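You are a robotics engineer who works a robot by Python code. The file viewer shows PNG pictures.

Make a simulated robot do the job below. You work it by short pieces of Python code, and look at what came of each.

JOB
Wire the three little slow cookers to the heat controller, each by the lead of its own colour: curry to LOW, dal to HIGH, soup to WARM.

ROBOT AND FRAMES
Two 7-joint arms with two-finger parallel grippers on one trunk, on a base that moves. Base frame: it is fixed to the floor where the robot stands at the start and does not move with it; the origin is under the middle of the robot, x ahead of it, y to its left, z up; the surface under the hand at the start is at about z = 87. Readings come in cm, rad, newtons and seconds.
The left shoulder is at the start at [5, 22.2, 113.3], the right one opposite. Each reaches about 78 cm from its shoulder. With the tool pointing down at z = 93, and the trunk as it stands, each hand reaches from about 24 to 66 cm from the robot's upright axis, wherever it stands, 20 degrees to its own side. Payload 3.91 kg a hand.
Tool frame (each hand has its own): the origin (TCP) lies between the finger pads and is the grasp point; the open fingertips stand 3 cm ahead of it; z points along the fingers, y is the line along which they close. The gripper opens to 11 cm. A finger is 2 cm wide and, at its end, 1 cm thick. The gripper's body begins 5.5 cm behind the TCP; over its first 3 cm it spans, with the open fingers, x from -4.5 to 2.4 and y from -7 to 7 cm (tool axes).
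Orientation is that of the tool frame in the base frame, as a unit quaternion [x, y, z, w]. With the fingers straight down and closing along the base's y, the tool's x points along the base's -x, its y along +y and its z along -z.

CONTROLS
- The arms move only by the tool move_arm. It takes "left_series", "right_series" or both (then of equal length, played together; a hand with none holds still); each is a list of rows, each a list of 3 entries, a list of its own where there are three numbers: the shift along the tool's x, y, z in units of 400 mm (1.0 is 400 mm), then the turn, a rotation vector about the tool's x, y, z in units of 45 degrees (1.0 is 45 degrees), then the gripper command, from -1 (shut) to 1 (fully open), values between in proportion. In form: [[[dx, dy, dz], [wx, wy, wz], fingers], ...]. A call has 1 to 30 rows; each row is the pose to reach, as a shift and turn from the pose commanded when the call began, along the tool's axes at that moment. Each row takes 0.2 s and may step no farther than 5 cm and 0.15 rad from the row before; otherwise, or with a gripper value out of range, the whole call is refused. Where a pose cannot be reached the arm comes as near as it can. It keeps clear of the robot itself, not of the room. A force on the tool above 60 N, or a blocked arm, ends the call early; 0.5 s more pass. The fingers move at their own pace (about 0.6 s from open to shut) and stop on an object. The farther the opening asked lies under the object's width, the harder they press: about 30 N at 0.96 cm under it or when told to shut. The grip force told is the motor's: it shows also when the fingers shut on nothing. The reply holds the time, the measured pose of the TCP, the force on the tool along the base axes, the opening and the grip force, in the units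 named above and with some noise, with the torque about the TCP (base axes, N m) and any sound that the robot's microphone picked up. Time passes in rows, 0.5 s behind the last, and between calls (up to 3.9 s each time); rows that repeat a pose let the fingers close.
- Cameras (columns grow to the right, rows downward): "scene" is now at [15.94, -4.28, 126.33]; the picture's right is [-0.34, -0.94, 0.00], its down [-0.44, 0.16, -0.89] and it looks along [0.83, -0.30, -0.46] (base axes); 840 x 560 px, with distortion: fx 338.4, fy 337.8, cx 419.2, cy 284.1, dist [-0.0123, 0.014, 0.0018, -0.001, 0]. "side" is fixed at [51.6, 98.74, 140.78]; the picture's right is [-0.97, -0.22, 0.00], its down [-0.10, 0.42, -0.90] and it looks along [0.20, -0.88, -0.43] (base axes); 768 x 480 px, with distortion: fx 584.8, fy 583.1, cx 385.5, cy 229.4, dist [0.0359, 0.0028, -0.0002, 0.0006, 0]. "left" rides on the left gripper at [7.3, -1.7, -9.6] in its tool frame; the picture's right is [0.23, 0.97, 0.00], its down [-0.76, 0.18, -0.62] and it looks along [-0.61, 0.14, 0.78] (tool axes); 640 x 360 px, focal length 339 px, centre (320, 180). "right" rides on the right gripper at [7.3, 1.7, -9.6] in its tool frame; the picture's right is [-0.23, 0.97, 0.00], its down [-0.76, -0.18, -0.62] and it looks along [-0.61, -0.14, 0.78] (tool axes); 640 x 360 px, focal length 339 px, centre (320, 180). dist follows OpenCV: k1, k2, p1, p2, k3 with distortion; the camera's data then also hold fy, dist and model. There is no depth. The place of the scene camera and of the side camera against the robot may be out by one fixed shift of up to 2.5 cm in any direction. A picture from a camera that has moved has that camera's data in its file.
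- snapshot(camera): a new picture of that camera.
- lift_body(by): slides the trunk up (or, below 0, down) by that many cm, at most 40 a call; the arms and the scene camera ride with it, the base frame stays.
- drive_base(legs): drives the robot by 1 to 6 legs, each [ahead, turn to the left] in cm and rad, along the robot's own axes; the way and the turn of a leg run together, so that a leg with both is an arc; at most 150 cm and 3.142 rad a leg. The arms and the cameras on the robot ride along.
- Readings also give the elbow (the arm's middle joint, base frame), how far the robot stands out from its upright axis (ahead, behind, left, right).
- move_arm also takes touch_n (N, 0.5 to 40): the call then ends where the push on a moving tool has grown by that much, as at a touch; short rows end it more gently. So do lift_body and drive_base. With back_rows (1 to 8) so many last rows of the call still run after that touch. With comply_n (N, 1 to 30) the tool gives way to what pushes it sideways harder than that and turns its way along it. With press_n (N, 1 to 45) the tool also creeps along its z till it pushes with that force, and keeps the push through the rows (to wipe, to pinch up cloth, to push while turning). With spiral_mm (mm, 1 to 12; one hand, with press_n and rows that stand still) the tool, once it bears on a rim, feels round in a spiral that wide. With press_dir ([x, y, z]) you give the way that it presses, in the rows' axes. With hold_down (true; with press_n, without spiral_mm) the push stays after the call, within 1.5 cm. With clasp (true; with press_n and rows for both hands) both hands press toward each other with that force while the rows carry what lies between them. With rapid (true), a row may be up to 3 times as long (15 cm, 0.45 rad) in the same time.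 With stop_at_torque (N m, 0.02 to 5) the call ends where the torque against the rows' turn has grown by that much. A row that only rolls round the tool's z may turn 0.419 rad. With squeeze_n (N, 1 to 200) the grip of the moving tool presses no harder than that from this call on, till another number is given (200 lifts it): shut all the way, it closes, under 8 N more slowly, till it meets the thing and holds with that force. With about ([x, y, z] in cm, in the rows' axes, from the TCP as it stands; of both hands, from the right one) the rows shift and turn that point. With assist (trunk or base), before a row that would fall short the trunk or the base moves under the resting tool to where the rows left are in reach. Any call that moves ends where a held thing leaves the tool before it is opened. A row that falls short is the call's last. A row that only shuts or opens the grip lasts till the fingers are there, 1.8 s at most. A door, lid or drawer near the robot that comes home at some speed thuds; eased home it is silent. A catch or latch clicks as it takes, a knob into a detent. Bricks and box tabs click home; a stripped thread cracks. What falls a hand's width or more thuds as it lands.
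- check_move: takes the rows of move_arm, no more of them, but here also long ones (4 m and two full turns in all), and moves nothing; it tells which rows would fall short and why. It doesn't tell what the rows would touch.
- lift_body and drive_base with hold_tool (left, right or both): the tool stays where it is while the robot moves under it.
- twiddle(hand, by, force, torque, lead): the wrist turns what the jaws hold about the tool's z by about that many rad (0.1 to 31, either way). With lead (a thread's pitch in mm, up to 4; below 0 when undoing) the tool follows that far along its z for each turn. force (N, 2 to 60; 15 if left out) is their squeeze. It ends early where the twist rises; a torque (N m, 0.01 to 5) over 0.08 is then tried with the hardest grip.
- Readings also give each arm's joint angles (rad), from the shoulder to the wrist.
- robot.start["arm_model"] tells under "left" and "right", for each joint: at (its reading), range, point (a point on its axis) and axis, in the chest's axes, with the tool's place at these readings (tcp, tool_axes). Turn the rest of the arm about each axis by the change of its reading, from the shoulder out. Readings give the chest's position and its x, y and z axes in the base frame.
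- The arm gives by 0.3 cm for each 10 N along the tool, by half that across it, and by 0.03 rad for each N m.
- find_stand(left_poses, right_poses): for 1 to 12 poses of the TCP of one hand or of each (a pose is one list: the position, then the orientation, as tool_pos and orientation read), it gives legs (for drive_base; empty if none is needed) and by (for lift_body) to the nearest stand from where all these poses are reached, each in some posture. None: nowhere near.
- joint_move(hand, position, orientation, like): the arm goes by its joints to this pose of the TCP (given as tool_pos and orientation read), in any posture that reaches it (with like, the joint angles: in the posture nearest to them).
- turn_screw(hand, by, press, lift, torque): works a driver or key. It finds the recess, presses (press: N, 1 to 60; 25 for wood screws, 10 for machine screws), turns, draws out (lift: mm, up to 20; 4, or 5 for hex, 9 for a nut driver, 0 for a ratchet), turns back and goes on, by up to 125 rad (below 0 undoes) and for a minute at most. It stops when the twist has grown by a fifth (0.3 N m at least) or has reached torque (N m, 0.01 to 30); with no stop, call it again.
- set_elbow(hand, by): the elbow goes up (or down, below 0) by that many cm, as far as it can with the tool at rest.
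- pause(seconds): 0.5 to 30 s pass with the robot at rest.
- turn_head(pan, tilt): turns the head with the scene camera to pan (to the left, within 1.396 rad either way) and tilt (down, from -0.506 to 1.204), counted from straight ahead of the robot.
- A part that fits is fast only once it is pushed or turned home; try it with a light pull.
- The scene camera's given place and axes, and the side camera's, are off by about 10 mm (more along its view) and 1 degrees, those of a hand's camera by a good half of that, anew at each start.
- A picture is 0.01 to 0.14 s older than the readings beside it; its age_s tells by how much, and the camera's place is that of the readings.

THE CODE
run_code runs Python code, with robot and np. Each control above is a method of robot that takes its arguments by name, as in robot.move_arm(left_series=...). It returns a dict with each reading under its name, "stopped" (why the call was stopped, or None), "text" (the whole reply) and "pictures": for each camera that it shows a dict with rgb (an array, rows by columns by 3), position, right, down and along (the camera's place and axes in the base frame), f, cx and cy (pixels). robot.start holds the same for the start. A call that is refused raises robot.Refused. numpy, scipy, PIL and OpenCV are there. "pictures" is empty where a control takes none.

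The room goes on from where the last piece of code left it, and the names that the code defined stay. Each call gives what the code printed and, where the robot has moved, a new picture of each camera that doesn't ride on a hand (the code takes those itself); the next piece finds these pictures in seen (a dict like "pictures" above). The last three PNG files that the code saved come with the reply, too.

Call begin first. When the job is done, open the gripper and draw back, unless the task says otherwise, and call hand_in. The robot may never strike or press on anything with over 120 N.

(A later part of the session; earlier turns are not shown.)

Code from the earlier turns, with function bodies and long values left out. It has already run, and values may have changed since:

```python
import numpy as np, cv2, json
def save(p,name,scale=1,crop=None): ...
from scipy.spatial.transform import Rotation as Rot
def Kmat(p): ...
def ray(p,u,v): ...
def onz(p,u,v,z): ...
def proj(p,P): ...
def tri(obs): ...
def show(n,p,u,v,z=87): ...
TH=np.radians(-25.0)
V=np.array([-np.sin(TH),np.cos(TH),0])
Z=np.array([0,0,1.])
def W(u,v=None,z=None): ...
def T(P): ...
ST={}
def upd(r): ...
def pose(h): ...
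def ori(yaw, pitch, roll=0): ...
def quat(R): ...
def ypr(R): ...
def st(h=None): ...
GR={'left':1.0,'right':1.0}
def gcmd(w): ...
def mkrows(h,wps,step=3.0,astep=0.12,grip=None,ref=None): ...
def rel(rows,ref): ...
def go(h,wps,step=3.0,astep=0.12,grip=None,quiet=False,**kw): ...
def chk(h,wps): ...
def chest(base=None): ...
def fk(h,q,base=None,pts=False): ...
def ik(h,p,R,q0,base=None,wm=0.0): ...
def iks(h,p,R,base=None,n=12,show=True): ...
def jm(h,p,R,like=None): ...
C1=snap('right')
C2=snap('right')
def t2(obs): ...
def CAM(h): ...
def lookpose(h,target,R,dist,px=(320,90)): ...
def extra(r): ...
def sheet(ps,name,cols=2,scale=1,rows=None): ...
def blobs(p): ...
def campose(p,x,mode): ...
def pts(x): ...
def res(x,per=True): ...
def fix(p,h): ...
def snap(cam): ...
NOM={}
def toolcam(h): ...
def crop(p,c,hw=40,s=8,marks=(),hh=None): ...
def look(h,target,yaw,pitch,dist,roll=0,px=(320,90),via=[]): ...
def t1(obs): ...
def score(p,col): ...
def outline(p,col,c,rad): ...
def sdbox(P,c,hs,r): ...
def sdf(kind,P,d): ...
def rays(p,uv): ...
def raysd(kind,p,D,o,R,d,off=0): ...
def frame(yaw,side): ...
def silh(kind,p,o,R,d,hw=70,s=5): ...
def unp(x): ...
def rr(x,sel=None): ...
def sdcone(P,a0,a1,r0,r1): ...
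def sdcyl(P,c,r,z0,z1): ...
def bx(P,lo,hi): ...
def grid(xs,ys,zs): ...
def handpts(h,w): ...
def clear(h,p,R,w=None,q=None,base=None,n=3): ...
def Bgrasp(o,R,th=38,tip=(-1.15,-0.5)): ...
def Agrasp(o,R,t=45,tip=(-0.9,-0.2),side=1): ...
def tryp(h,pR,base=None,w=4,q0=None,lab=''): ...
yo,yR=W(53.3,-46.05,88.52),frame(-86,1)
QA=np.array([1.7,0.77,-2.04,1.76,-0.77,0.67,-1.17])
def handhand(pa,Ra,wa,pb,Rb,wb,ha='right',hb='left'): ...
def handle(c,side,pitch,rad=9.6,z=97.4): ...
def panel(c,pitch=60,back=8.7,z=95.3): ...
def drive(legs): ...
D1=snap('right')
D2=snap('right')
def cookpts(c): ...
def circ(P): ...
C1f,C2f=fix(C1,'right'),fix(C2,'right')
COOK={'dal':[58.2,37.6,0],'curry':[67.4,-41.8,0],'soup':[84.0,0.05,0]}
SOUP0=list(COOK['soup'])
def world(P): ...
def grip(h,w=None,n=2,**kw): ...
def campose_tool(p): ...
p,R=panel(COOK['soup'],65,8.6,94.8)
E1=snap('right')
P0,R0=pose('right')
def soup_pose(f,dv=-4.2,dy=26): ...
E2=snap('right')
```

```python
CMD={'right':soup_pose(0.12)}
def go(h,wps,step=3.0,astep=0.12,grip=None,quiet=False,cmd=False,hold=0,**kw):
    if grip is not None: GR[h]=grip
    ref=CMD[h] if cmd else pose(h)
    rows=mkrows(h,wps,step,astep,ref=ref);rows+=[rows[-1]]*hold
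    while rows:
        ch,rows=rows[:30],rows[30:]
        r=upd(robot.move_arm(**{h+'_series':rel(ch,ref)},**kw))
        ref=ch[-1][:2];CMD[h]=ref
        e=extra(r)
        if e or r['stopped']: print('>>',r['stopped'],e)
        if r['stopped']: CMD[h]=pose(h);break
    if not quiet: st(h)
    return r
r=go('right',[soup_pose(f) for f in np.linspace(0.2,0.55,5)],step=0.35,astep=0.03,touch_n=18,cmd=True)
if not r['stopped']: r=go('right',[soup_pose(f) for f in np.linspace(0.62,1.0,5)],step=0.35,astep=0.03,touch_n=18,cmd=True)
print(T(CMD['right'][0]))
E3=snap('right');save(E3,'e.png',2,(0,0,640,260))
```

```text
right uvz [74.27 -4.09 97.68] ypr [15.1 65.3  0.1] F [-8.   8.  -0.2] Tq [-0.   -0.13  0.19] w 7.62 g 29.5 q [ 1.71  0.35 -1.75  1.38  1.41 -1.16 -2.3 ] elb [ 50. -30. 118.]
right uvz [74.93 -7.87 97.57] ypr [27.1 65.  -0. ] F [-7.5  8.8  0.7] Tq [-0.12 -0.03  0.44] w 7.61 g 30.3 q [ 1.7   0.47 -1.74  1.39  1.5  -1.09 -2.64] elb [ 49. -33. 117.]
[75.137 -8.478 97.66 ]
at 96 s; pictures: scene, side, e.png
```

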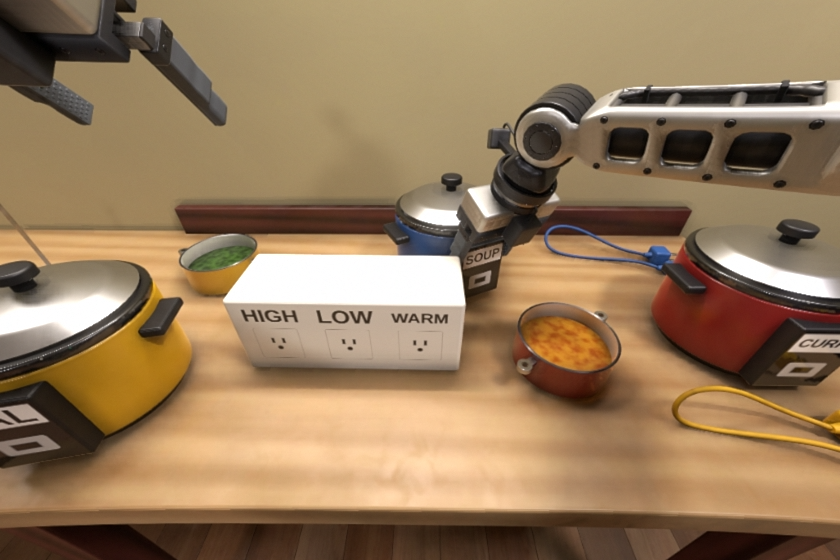

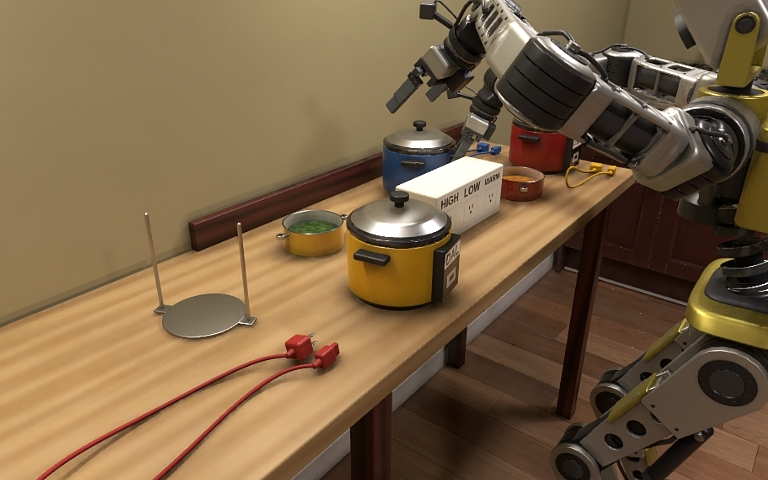

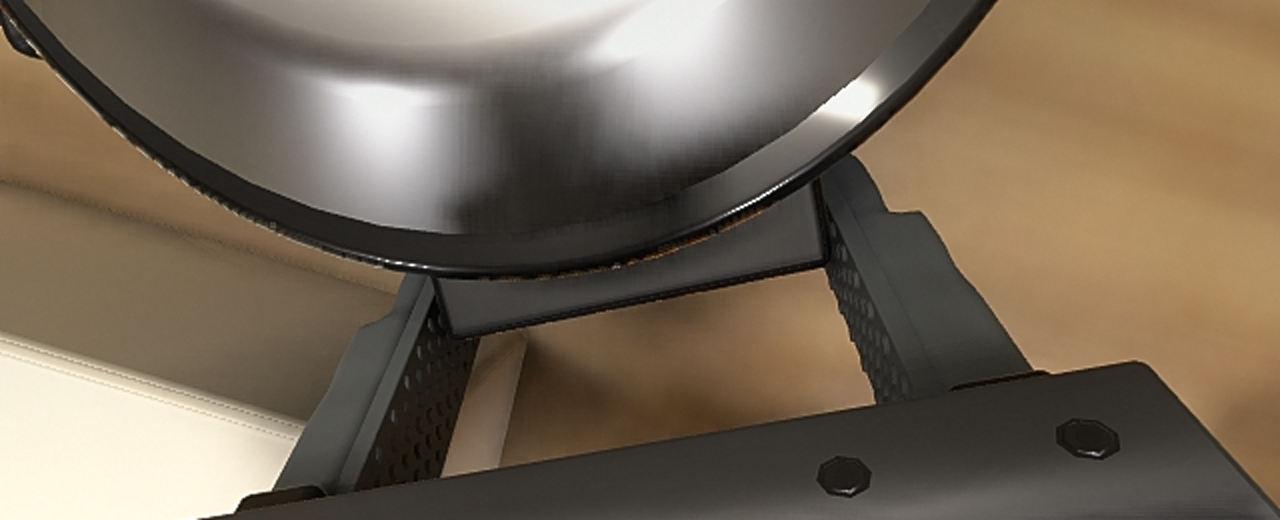

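```python
p,R=pose('right')
go('right',[(p,CMD['right'][1])],cmd=True,hold=1)
grip('right',8.8,3);st('right')
p,R=pose('right')
go('right',[(p-4*R[:,2]+Z*0.5,R),(p-6*R[:,2]+Z*3,R)],step=1.5)
COOK['soup']=[83.8,-3.6,25.5]
for a in[((75.4,-7.6,93),30,30,24),((75.4,-7.6,93),5,28,24)]:
    p,R=lookpose('right',W(a[0]),ori(a[1],a[2]),a[3]);tryp('right',(p,R),w=8.8)
```

```text
right uvz [74.93 -7.87 97.57] ypr [27.2 65.   0. ] F [-1.6 -0.8  2. ] Tq [0.03 0.   0.72] w 7.61 g 30.3 q [ 1.7   0.47 -1.74  1.4   1.5  -1.1  -2.63] elb [ 49. -33. 117.]
right uvz [74.91 -7.93 97.48] ypr [25.9 64.8 -0.3] F [ 1.4 -1.   2.5] Tq [0.11 0.15 0.03] w 8.74 g 0.0 q [ 1.7   0.47 -1.74  1.39  1.49 -1.1  -2.61] elb [ 49. -33. 117.]
right uvz [ 72.71  -8.92 106.01] ypr [26.1 64.8 -0.2] F [-1.   0.9  0.1] Tq [0.   0.   0.05] w 8.82 g 0.0 q [ 1.84  0.53 -1.67  1.48  1.58 -1.25 -2.6 ] elb [ 48. -35. 121.]
 right [ 67.2 -12.9 101. ] [30. 30. -0.] q [ 1.47  1.02 -1.58  2.13  0.66 -0.74 -2.14] err 0.00 m 0.38 elb [ 39. -46. 112.] [(3.5, 'ctrl:fin'), (6.4, 'rbowl:fin'), (7.2, 'soup:fin')]
 right [ 65.4  -9.  100.7] [ 5. 28. -0.] q [ 1.43  0.69 -1.59  2.2   0.34 -1.45 -1.61] err 0.00 m 0.31 elb [ 46. -39. 111.] [(0.3, 'ctrl:fin'), (3.4, 'ctrl:body'), (5.9, 'rbowl:fin')]
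at 99 s; pictures: scene, side
```

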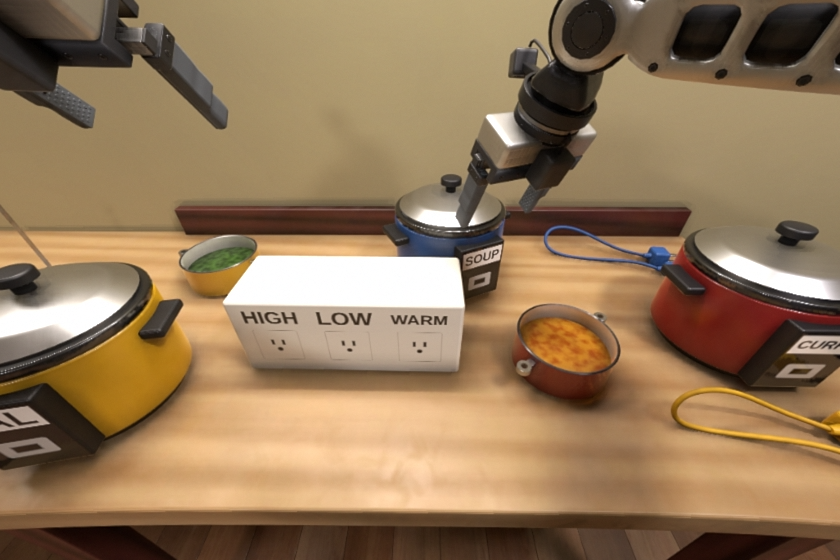

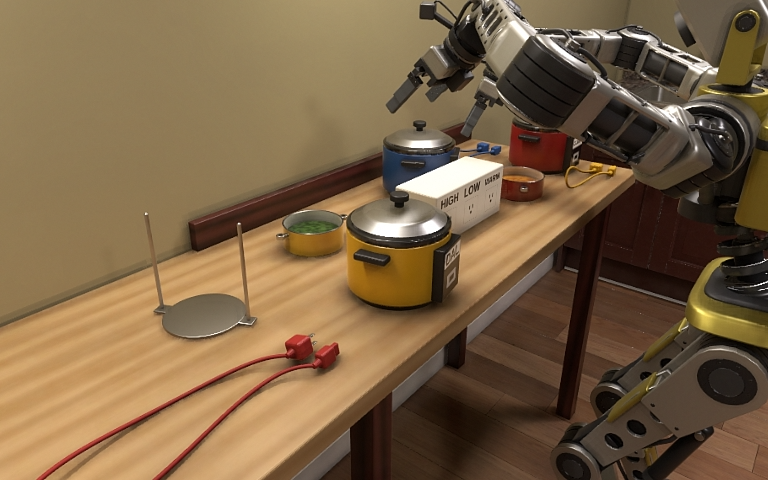

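```python
def pathchk(h,wps,w=None,step=2.0,base=None,q0=None,ref=None):
    rows=mkrows(h,wps,step,0.15,ref=ref);q=np.array(ST[h+'_joint angles']) if q0 is None else q0;best={};em=0;mm=9
    for p,R,_ in rows:
        q,e,m=ik(h,p,R,q,base);em=max(em,e);mm=min(mm,m)
        for d,k in clear(h,p,R,w,q,base,4): best[k]=min(best.get(k,99),d)
    b=sorted((d,k) for k,d in best.items())[:4]
    print('path',h,'err %.2f margin %.2f'%(em,mm),b,'qend',q.round(2));return b[0][0],em,q
def sgo(h,wps,minc=1.0,**kw):
    c,e,q=pathchk(h,wps,w=(kw['grip']+1)*5.5 if kw.get('grip',-1)>-1 else None)
    assert c>=minc and e<0.5,'path not clear'
    r=go(h,wps,**kw);assert not r['stopped'];return r
def look(h,target,yaw,pitch,dist,roll=0,px=(320,90),via=[],**kw):
    p,R=lookpose(h,W(target),ori(yaw,pitch,roll),dist,px)
    sgo(h,via+[(p,R)],quiet=True,**kw)
    robot.pause(seconds=0.5);return snap(h)
F1=look('right',(75.4,-7.6,93),38,30,24)
F2=look('right',(75.4,-7.6,93),10,30,27)
F3=look('right',(80,-30,88),-20,45,36,via=[(W(66,-18,113),ori(0,45))],grip=1.0)
F4=look('right',(84,-40,88),-45,45,30)
sheet([crop(p,proj(p,W(75.4,-7.6,93)),70,6) for p in(F1,F2)],'f.png')
sheet([F3,F4],'f2.png',1,2,260)
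```

```text
path right err 0.00 margin 0.42 [(3.6, 'ctrl:fin'), (4.2, 'soup:fin'), (6.6, 'curry:body'), (6.7, 'rbowl:fin')] qend [ 1.62  1.06 -1.75  2.05  0.9  -0.5  -2.4 ]
path right err 0.00 margin 0.23 [(2.9, 'ctrl:fin'), (6.6, 'ctrl:body'), (6.9, 'rbowl:fin'), (7.5, 'soup:fin')] qend [ 1.52  0.8  -1.56  2.28  0.49 -1.36 -1.7 ]
path right err 0.00 margin 0.24 [(4.1, 'curry:fin'), (4.4, 'ctrl:fin'), (7.7, 'ctrl:body'), (9.5, 'soup:fin')] qend [ 1.88  1.   -1.64  1.98  1.04 -1.49 -1.81]
path right err 0.00 margin 0.49 [(-0.4, 'curry:fin'), (2.6, 'curry:body'), (11.0, 'curry:fore'), (11.2, 'curry:cam')] qend [ 1.72  0.79 -1.68  1.49  0.89 -1.51 -1.63]
Traceback (most recent call last):
  File "code26", line 20, in <module>
    F4=look('right',(84,-40,88),-45,45,30)
  File "code26", line 15, in look
    sgo(h,via+[(p,R)],quiet=True,**kw)
    ~~~^^^^^^^^^^^^^^^^^^^^^^^^^^^^^^^
  File "code26", line 11, in sgo
    assert c>=minc and e<0.5,'path not clear'
           ^^^^^^^^^^^^^^^^^
AssertionError: path not clear
at 107 s; pictures: scene, side
```

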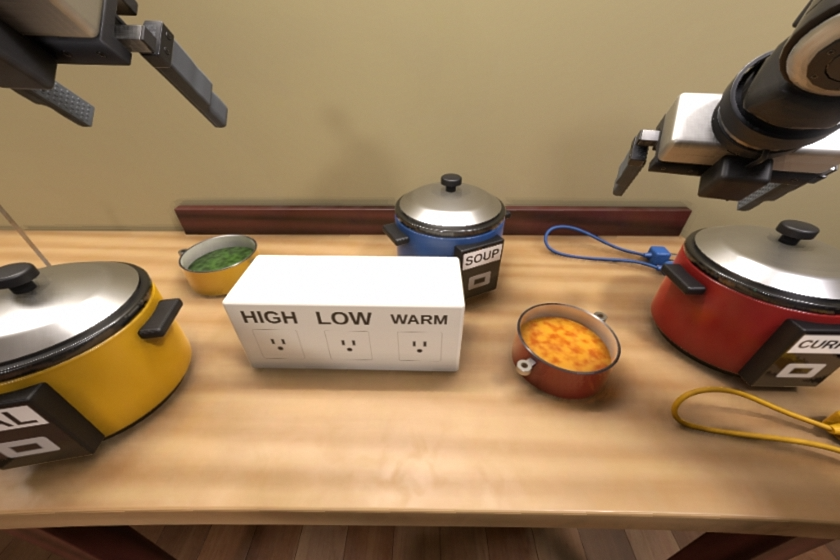

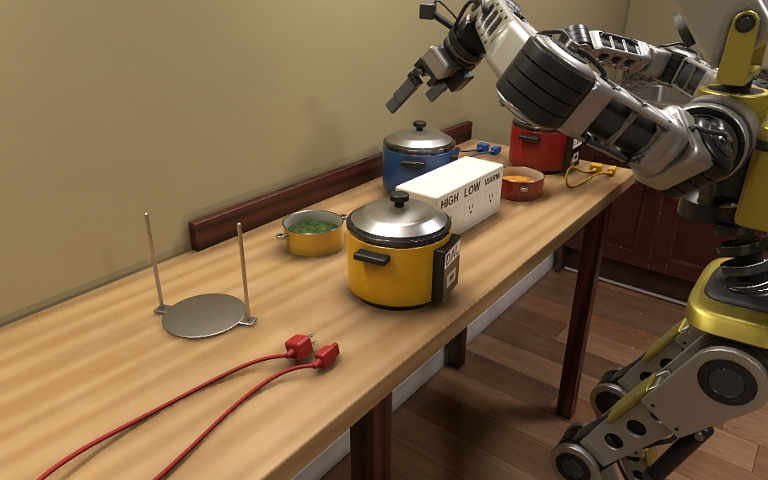

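```python
F4=look('right',(84,-40,88),-35,52,35)
sheet([crop(p,proj(p,W(75.4,-7.6,93)),70,6) for p in(F1,F2)],'f.png')
sheet([F3,F4],'f2.png',1,2,260)
```

```text
path right err 0.00 margin 0.50 [(3.1, 'curry:fin'), (6.3, 'curry:body'), (14.9, 'curry:fore'), (14.9, 'curry:wrist')] qend [ 1.86  0.87 -1.64  1.43  1.12 -1.48 -1.98]
at 109 s; pictures: scene, side, f.png, f2.png
```

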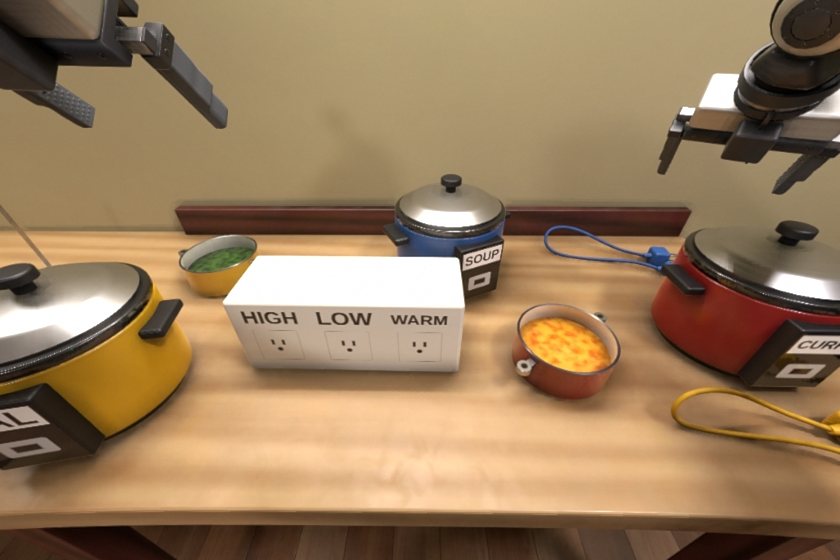

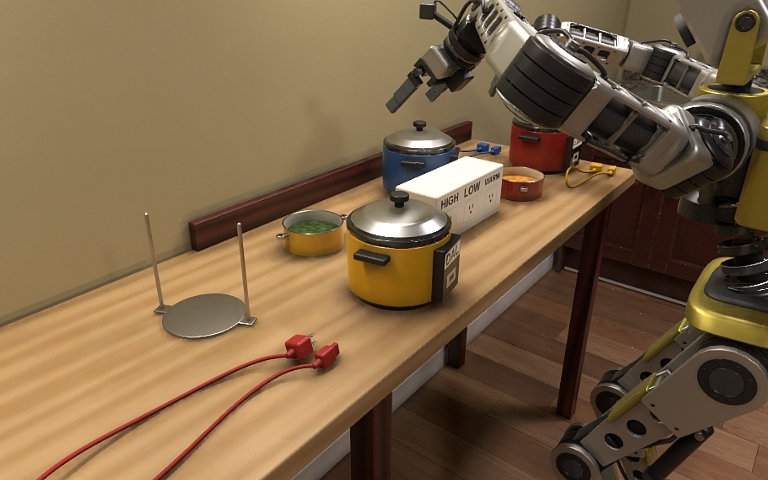

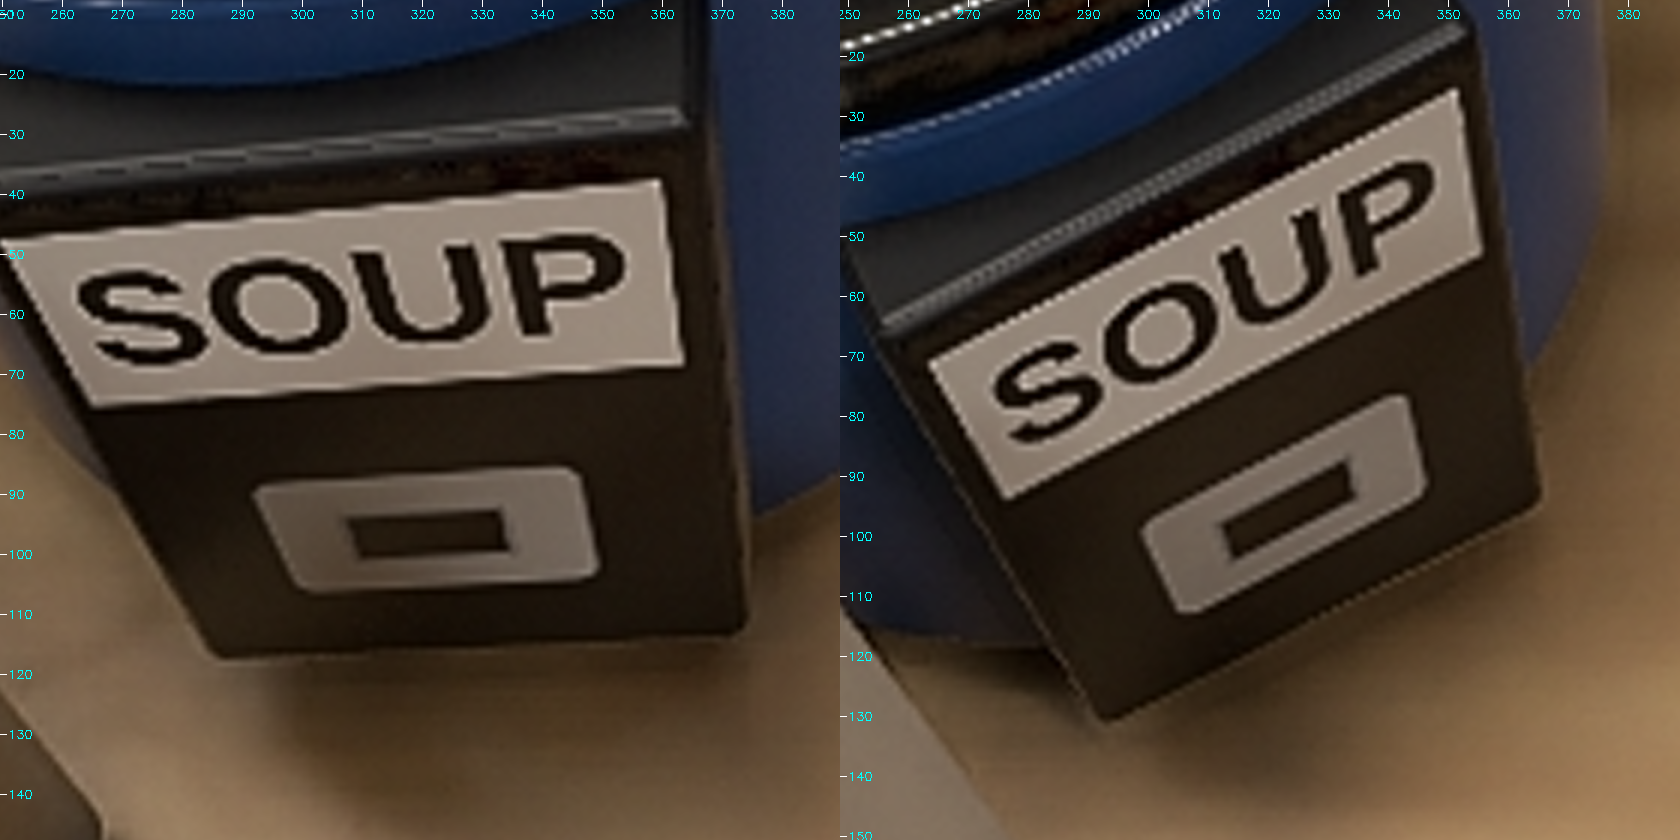

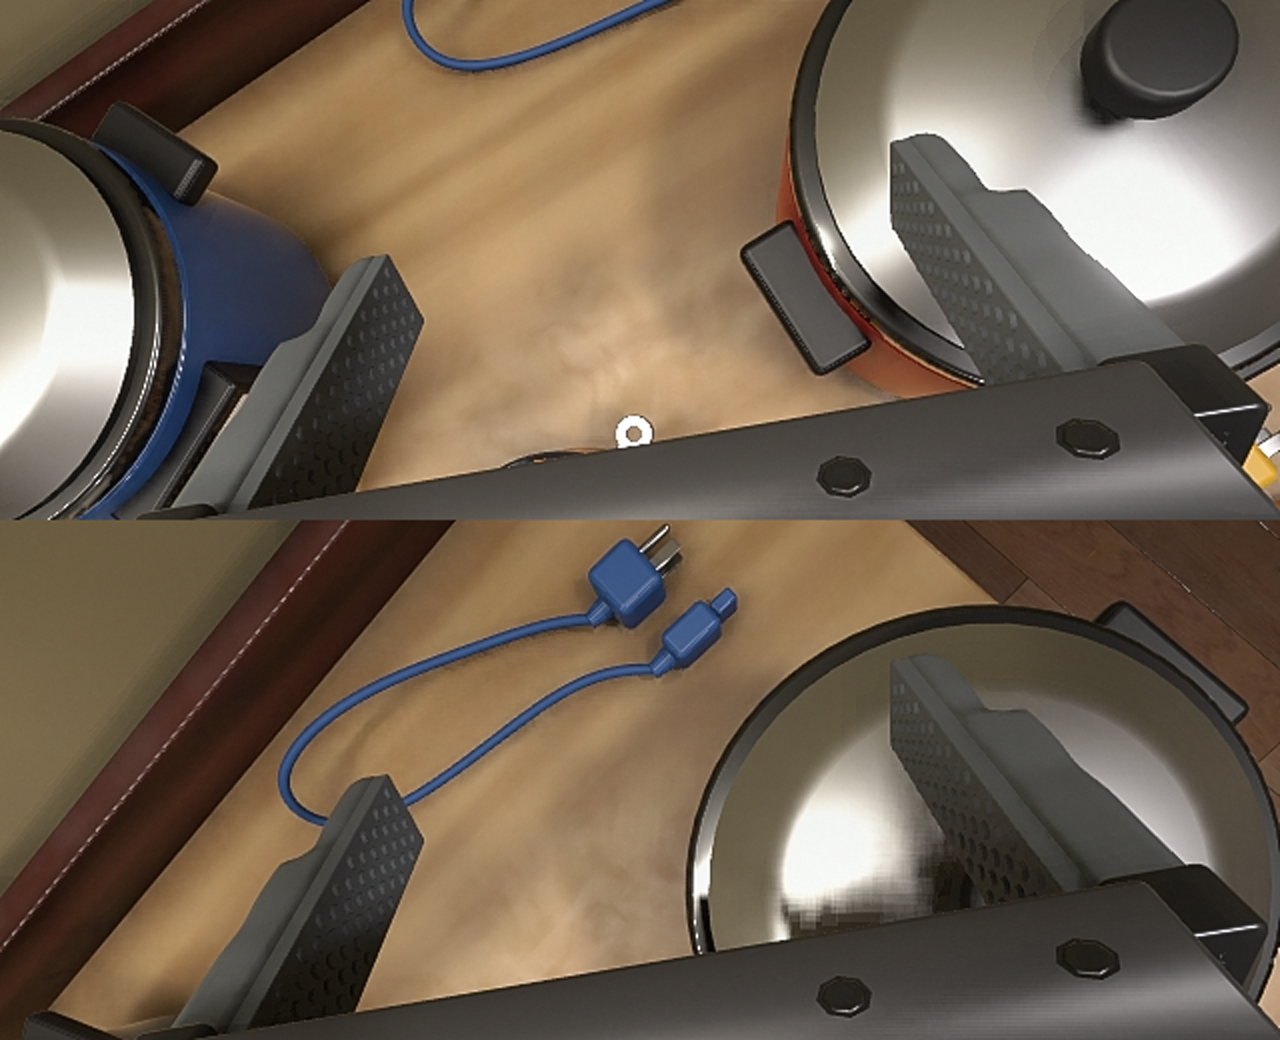

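```python
ft={'LTL':[(249.7,48),(263.3,71.3)],'LTR':[(359.7,37.5),(351.5,25.3)],'LBR':[(363.8,68.7),(355.8,53.3)],'LBL':[(264.8,76),(276.5,94.3)],
'ITL':[(307.3,93.8),(311.7,98.7)],'ITR':[(333.3,92.6),(333.7,87.3)],'IBR':[(334.8,99.7),(335.2,94.2)],'IBL':[(309.6,100.8),(314,105.3)]}
FP={k:T(tri([(F1,*a),(F2,*b)])[0]) for k,(a,b) in ft.items()}
ic=np.mean([FP[k] for k in FP if k[0]=='I'],0)
d=(FP['LTL']+FP['LBL']-FP['LTR']-FP['LBR']);yaw=np.degrees(np.arctan2(-d[0],d[1]));print('inlet',ic,'yaw',yaw)
Rz=Rot.from_euler('z',yaw,degrees=True).as_matrix()
for k in FP: print(k,(FP[k]-ic)@Rz)
c=ic+Rz@[9.3,0,0];print('centre',c,'shift',np.hypot(c[0]-84,c[1]-.05));COOK['soup']=[c[0],c[1],yaw]
print('blue plug',T(onz(F4,626/2,(582-520)/2,88.5)),'conn',T(onz(F4,692/2,(634-520)/2,88.4)))
print('splash foot',T(onz(F4,452/2,0,87.1)),T(onz(F4,55/2,(1010-520)/2,87.1)))
print('curry rim',circ(np.array([T(onz(F4,u/2,(v-520)/2,100.3)) for u,v in[(688,900),(720,740),(830,640),(990,604),(1150,650),(1260,780)]])))
print('bowl lug',T(onz(F3,317,217,90.5)))
print('table end',T(onz(F4,905/2,0,87.1)))
cab=[(595,620),(500,630),(400,672),(310,725),(283,780),(315,820),(410,800),(500,735),(580,685),(655,668)]
cp=np.array([T(onz(F4,u/2,(v-520)/2,88)) for u,v in cab]);print('blue cable len',np.linalg.norm(np.diff(cp,axis=0),axis=1).sum())
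```

```text
inlet [74.763 -7.817 91.804] yaw 27.31825142869101
LTL [0.083 3.253 5.454]
LTR [ 0.016 -3.25   5.545]
LBR [ 0.039 -3.265  2.815]
LBL [-0.028  3.229  2.9  ]
ITL [0.097 0.951 0.331]
ITR [-0.082 -0.985  0.572]
IBR [-0.083 -0.949 -0.341]
IBL [ 0.068  0.982 -0.562]
centre [83.026 -3.549 91.804] shift 3.7287038138032162
blue plug [ 87.603 -43.138  88.5  ] conn [ 83.442 -43.506  88.4  ]
splash foot [ 97.509 -39.561  87.1  ] [96.779 -2.516 87.1  ]
curry rim (array([ 68.966, -41.478]), np.float64(8.279639975219219))
bowl lug [ 67.513 -23.129  90.5  ]
table end [ 79.942 -54.38   87.1  ]
blue cable len 43.182287758665694
at 109 s; pictures: none, as the robot has not moved
```

```python
def basepose():
    b=ST['robot x, y, heading'];t=T([b[0],b[1],0]);return t[0],t[1],np.degrees(b[2]-TH)
def rob(a,l,z):
    u,v,hd=basepose();c,s=np.cos(np.radians(hd)),np.sin(np.radians(hd));return W(u+c*a-s*l,v+s*a+c*l,z)
def wrap(a): return (a+180)%360-180
def goto(u,v,hd,back=None):
    u0,v0,h0=basepose();d=np.hypot(u-u0,v-v0);a=np.degrees(np.arctan2(v-v0,u-u0))
    if back is None: back=abs(wrap(a-h0))+abs(wrap(hd-a))>abs(wrap(a+180-h0))+abs(wrap(hd-a-180))
    if back: a+=180;d=-d
    legs=[[0,np.radians(wrap(a-h0))],[d,0],[0,np.radians(wrap(hd-a))]]
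    legs=[l for l in legs if abs(l[0])>0.5 or abs(l[1])>0.01]
    r=drive(legs);print('base',np.round(basepose(),1));return r
sgo('right',[(rob(46,-22,120),ori(0,50))])
sgo('left',[(rob(46,22,120),ori(0,50))])
drive([[-14,0]])
ims=[]
for pan in(1.39,-1.39):
    upd(robot.turn_head(pan=pan,tilt=0.8));ims.append(snap('scene'))
sheet(ims,'g.png');upd(robot.turn_head(pan=0,tilt=0.65));st()
```

```text
path right err 0.00 margin 0.46 [(3.6, 'curry:fin'), (7.1, 'curry:body'), (15.6, 'curry:wrist'), (15.8, 'curry:cam')] qend [ 2.17  0.96 -1.54  1.99  1.49 -1.55 -2.11]
right uvz [ 62.55 -20.94 120.08] ypr [-0.1 49.9 -0.1] F [0.3 0.4 0.1] Tq [ 0.01 -0.03 -0.02] w 10.97 g 0.1 q [ 1.92  0.92 -1.23  1.98  1.39 -1.72 -2.12] elb [ 40. -44. 121.]
path left err 0.00 margin 0.46 [(13.2, 'dal:fin'), (15.6, 'dal:body'), (18.1, 'ctrl:fin'), (20.2, 'dal:fore')] qend [ 2.16  0.97 -1.53  1.98  1.5  -1.55 -2.14]
left uvz [ 61.88  22.82 120.07] ypr [-0.1 50.   0.2] F [0.7 0.1 0.4] Tq [0.01 0.   0.02] w 10.98 g 0.0 q [ 2.46  0.94 -1.9   1.98  1.62 -1.36 -2.13] elb [ 33.  46. 128.]
left uvz [ 47.95  22.57 119.95] ypr [-0.1 49.9  0.2] F [-0.3  0.1  0.6] Tq [-0.02  0.01  0.  ] w 10.98 g 0.0 q [ 2.46  0.94 -1.9   1.98  1.62 -1.36 -2.13] elb [ 19.  46. 128.]
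right uvz [ 48.55 -21.16 120.16] ypr [-0.3 50.  -0. ] F [ 0.  -0.5 -0.1] Tq [-0.04 -0.01  0.  ] w 10.97 g 0.1 q [ 1.92  0.92 -1.23  1.98  1.39 -1.72 -2.12] elb [ 26. -44. 121.]
base uv [ 1.8 -0. ] hd 0.6 chest z 113.76 out [48.8, 29.3, 51.9, 51.5] t 121.5
at 122 s; pictures: scene, side, g.png
```

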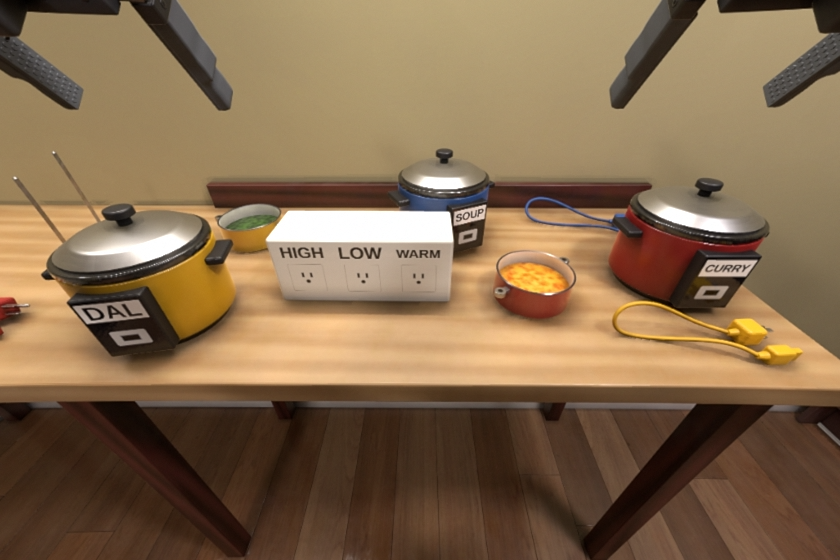

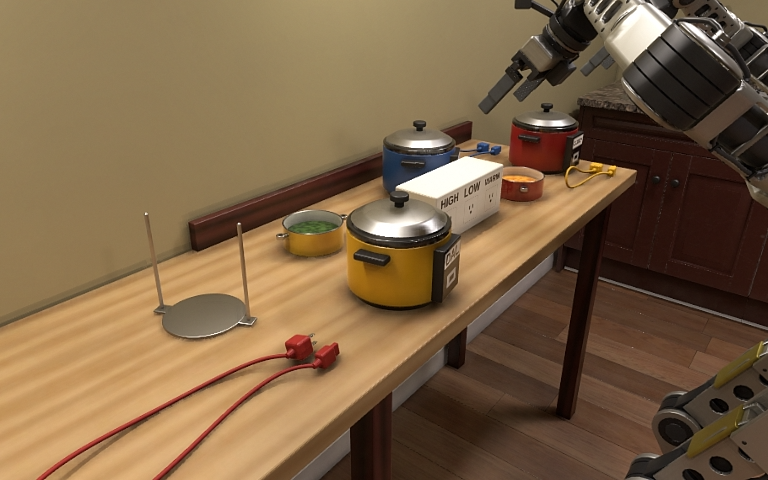

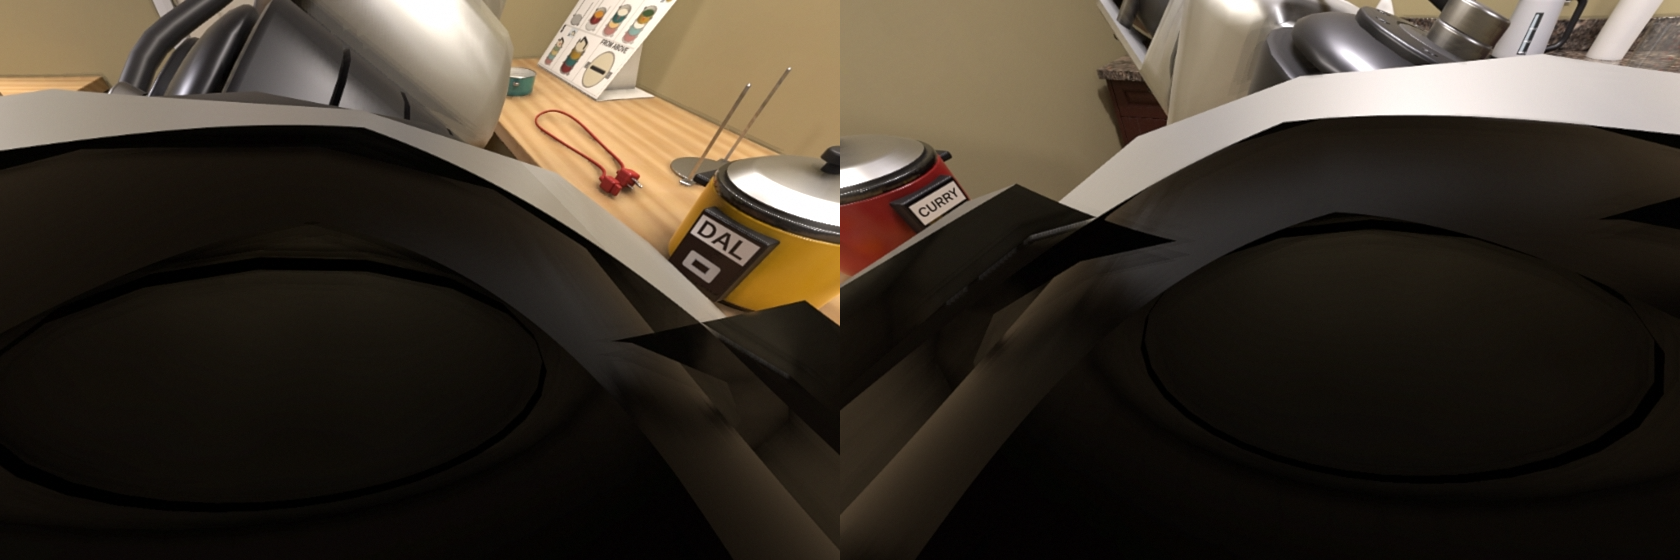

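```python
drive([[0,np.radians(-80)]])
ims=[]
for pan in(0.2,-0.8):
    upd(robot.turn_head(pan=pan,tilt=0.55));ims.append(snap('scene'))
G1,G2=ims
sheet(ims,'g.png');upd(robot.turn_head(pan=0,tilt=0.65));st()
```

```text
left uvz [ 32.76 -40.85 120.07] ypr [-79.8  50.    0.2] F [-0.3 -0.4  0.3] Tq [ 0.02 -0.01 -0.02] w 10.98 g 0.1 q [ 2.46  0.94 -1.9   1.98  1.62 -1.36 -2.13] elb [ 50.  -8. 128.]
right uvz [-10.09 -49.28 120.08] ypr [-79.8  49.8  -0. ] F [ 0.6  0.3 -0.3] Tq [-0.01 -0.02 -0.02] w 10.97 g 0.0 q [ 1.92  0.92 -1.22  1.98  1.39 -1.72 -2.12] elb [-37. -31. 121.]
base uv [2.2 0.1] hd -78.9 chest z 113.76 out [48.8, 29.3, 51.9, 51.5] t 129.5
at 130 s; pictures: scene, side, g.png
```

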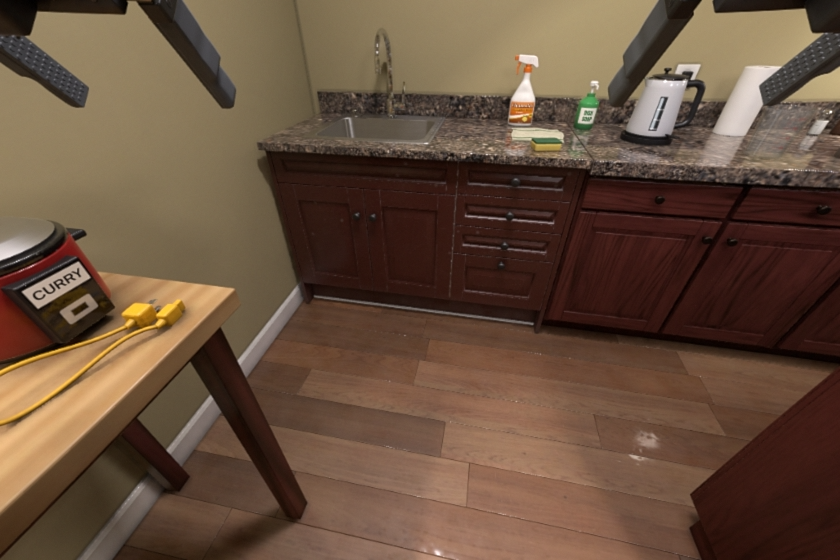

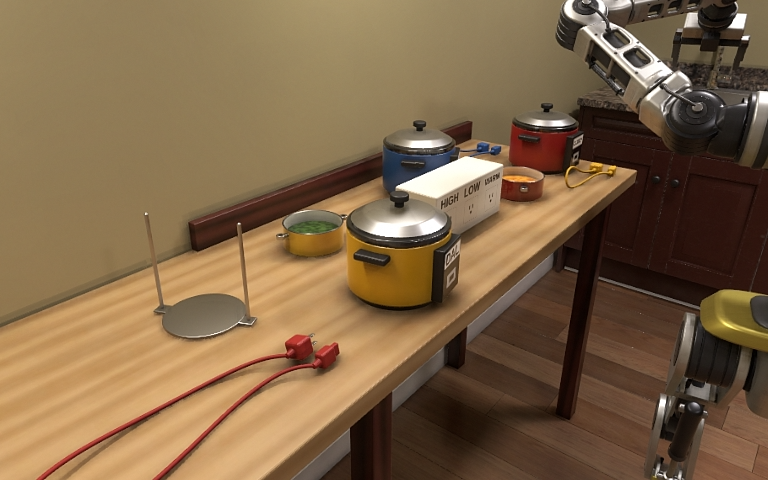

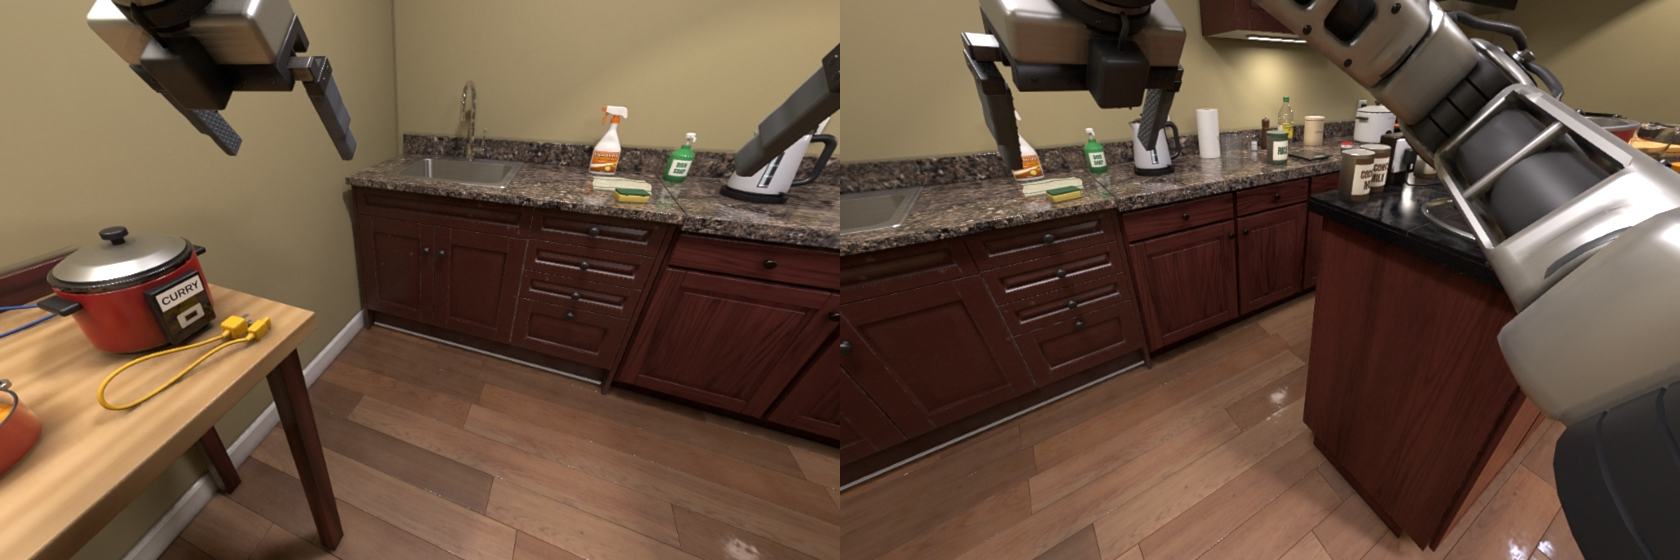

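```python
print('island floor',T(onz(G2,472,445,0)),T(onz(G2,560,547,0)))
for z in(88,92): print('island top',z,T(onz(G2,470,197,z)),T(onz(G2,650,262,z)),T(onz(G2,560,178,z)))
print('tin',T(onz(G2,515,198,90)))
print('leg',T(onz(G1,333,550,0)),T(onz(G1,228,493,0)))
print('counter',T(onz(G1,347,178,90)),T(onz(G1,683,220,90)),T(onz(G1,600,392,0)))
print('table corner',T(onz(G1,315,311,87.1)))
upd(robot.turn_head(pan=-1.05,tilt=0.25));G3=snap('scene');save(G3,'g.png',1.5);upd(robot.turn_head(pan=0,tilt=0.65));
```

```text
island floor [-67.917 -69.166   0.   ] [-67.322 -27.813   0.   ]
island top 88 [ -89.902 -104.982   88.   ] [-90.844 -41.601  88.   ] [-141.839 -103.376   88.   ]
island top 92 [-80.839 -95.402  92.   ] [-81.683 -38.701  92.   ] [-127.303  -93.965   92.   ]
tin [-97.595 -90.453  90.   ]
leg [ 50.537 -48.207   0.   ] [ 94.824 -48.242   0.   ]
counter [  90.804 -136.495   90.   ] [ -27.997 -133.345   90.   ] [ -28.961 -148.089   -0.   ]
table corner [ 47.022 -56.852  87.1  ]
at 133 s; pictures: scene, side, g.png
```

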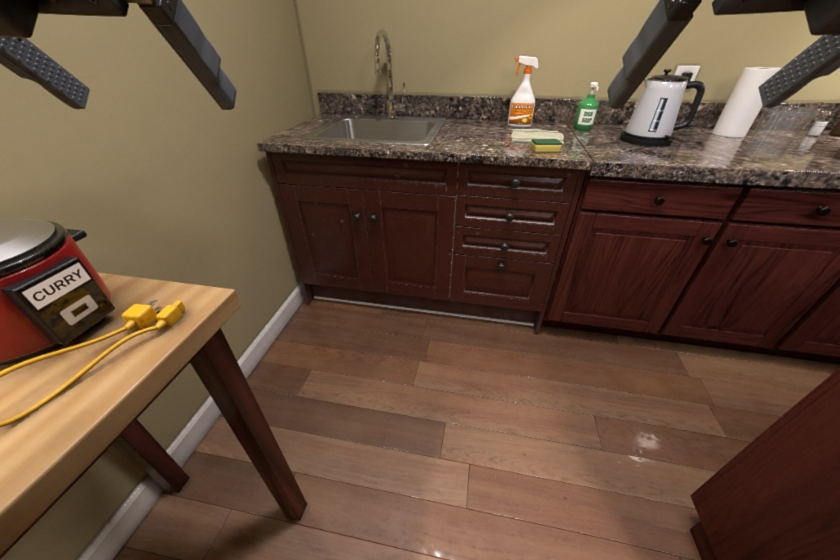

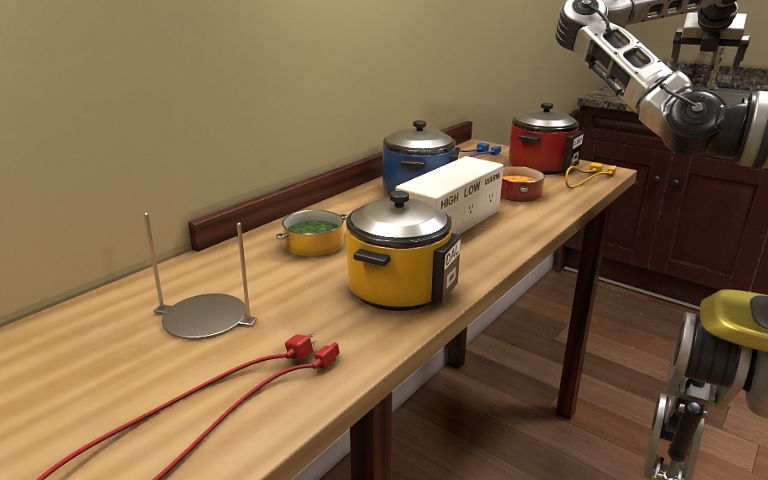

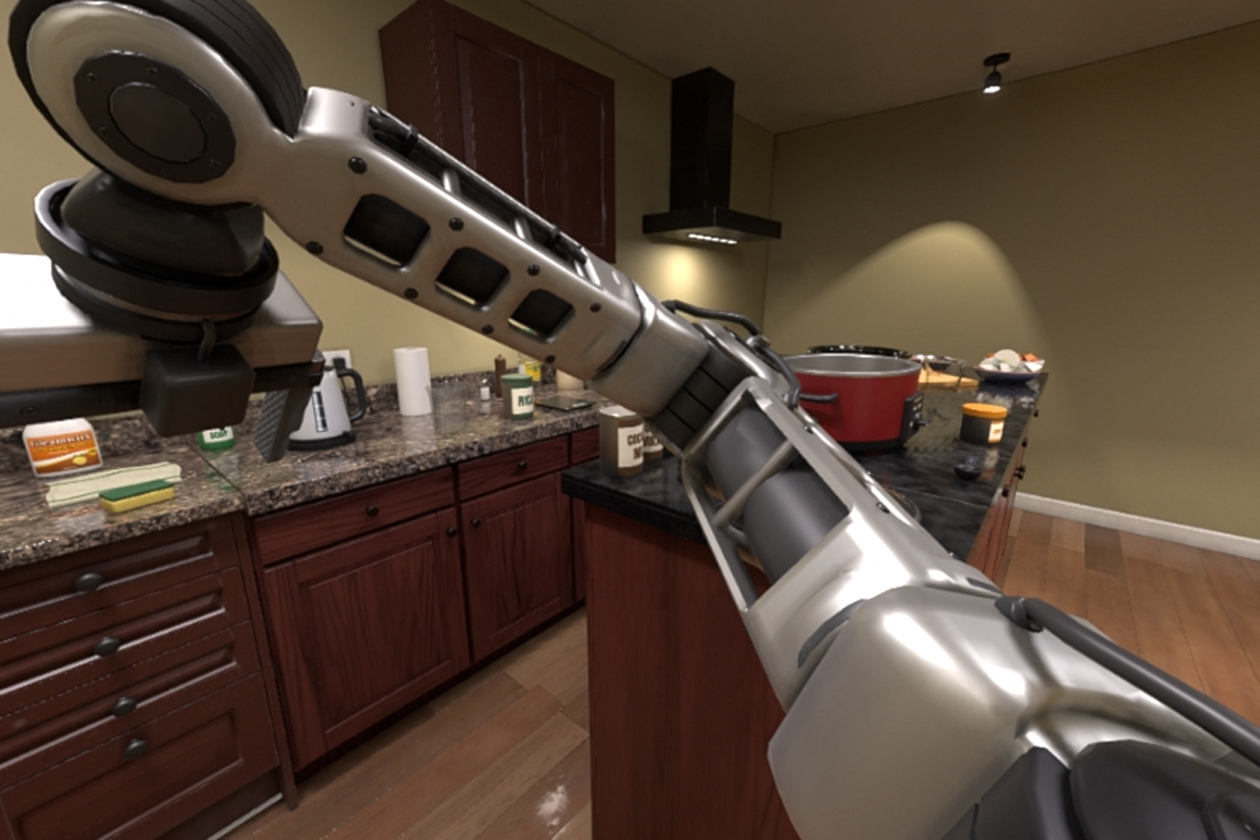

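```python
goto(7,-33,0);st()
pa,Ra=Agrasp(yo,yR,45)
pre=(W(50,-50,112),ori(90,45))
q=tryp('right',pre,q0=QA)
tryp('right',(pa,Ra),q0=q);
```

```text
base [  7.  -32.8   0.5]
left uvz [ 52.84 -10.41 120.21] ypr [-0.4 50.   0.2] F [ 1.  -0.2  0.1] Tq [-0.   -0.01 -0.03] w 10.98 g 0.1 q [ 2.46  0.94 -1.89  1.98  1.61 -1.36 -2.13] elb [ 24.  12. 128.]
right uvz [ 53.18 -54.24 120.07] ypr [-0.3 50.  -0. ] F [-0.1 -0.2 -0.1] Tq [ 0.    0.02 -0.01] w 10.97 g 0.1 q [ 1.92  0.92 -1.22  1.98  1.39 -1.72 -2.12] elb [ 31. -77. 121.]
base uv [  7.  -32.8] hd 0.5 chest z 113.86 out [48.8, 29.3, 51.9, 51.5] t 139.1
 right [ 50. -50. 112.] [90. 45.  0.] q [ 1.74  1.08 -1.41  1.76 -0.85  1.33 -0.84] err 0.00 m 0.68 elb [ 28. -80. 117.] [(11.3, 'curry:fin'), (15.7, 'curry:body'), (22.1, 'table:fin')]
 right [ 53.4 -47.3  90.4] [94. 45. -0.] q [ 1.16  0.91 -1.32  1.6  -1.11  1.1  -1.17] err 0.00 m 0.91 elb [ 31. -77. 106.] [(0.5, 'table:fin'), (1.5, 'curry:fin'), (1.6, 'curry:body')]
at 139 s; pictures: scene, side
```

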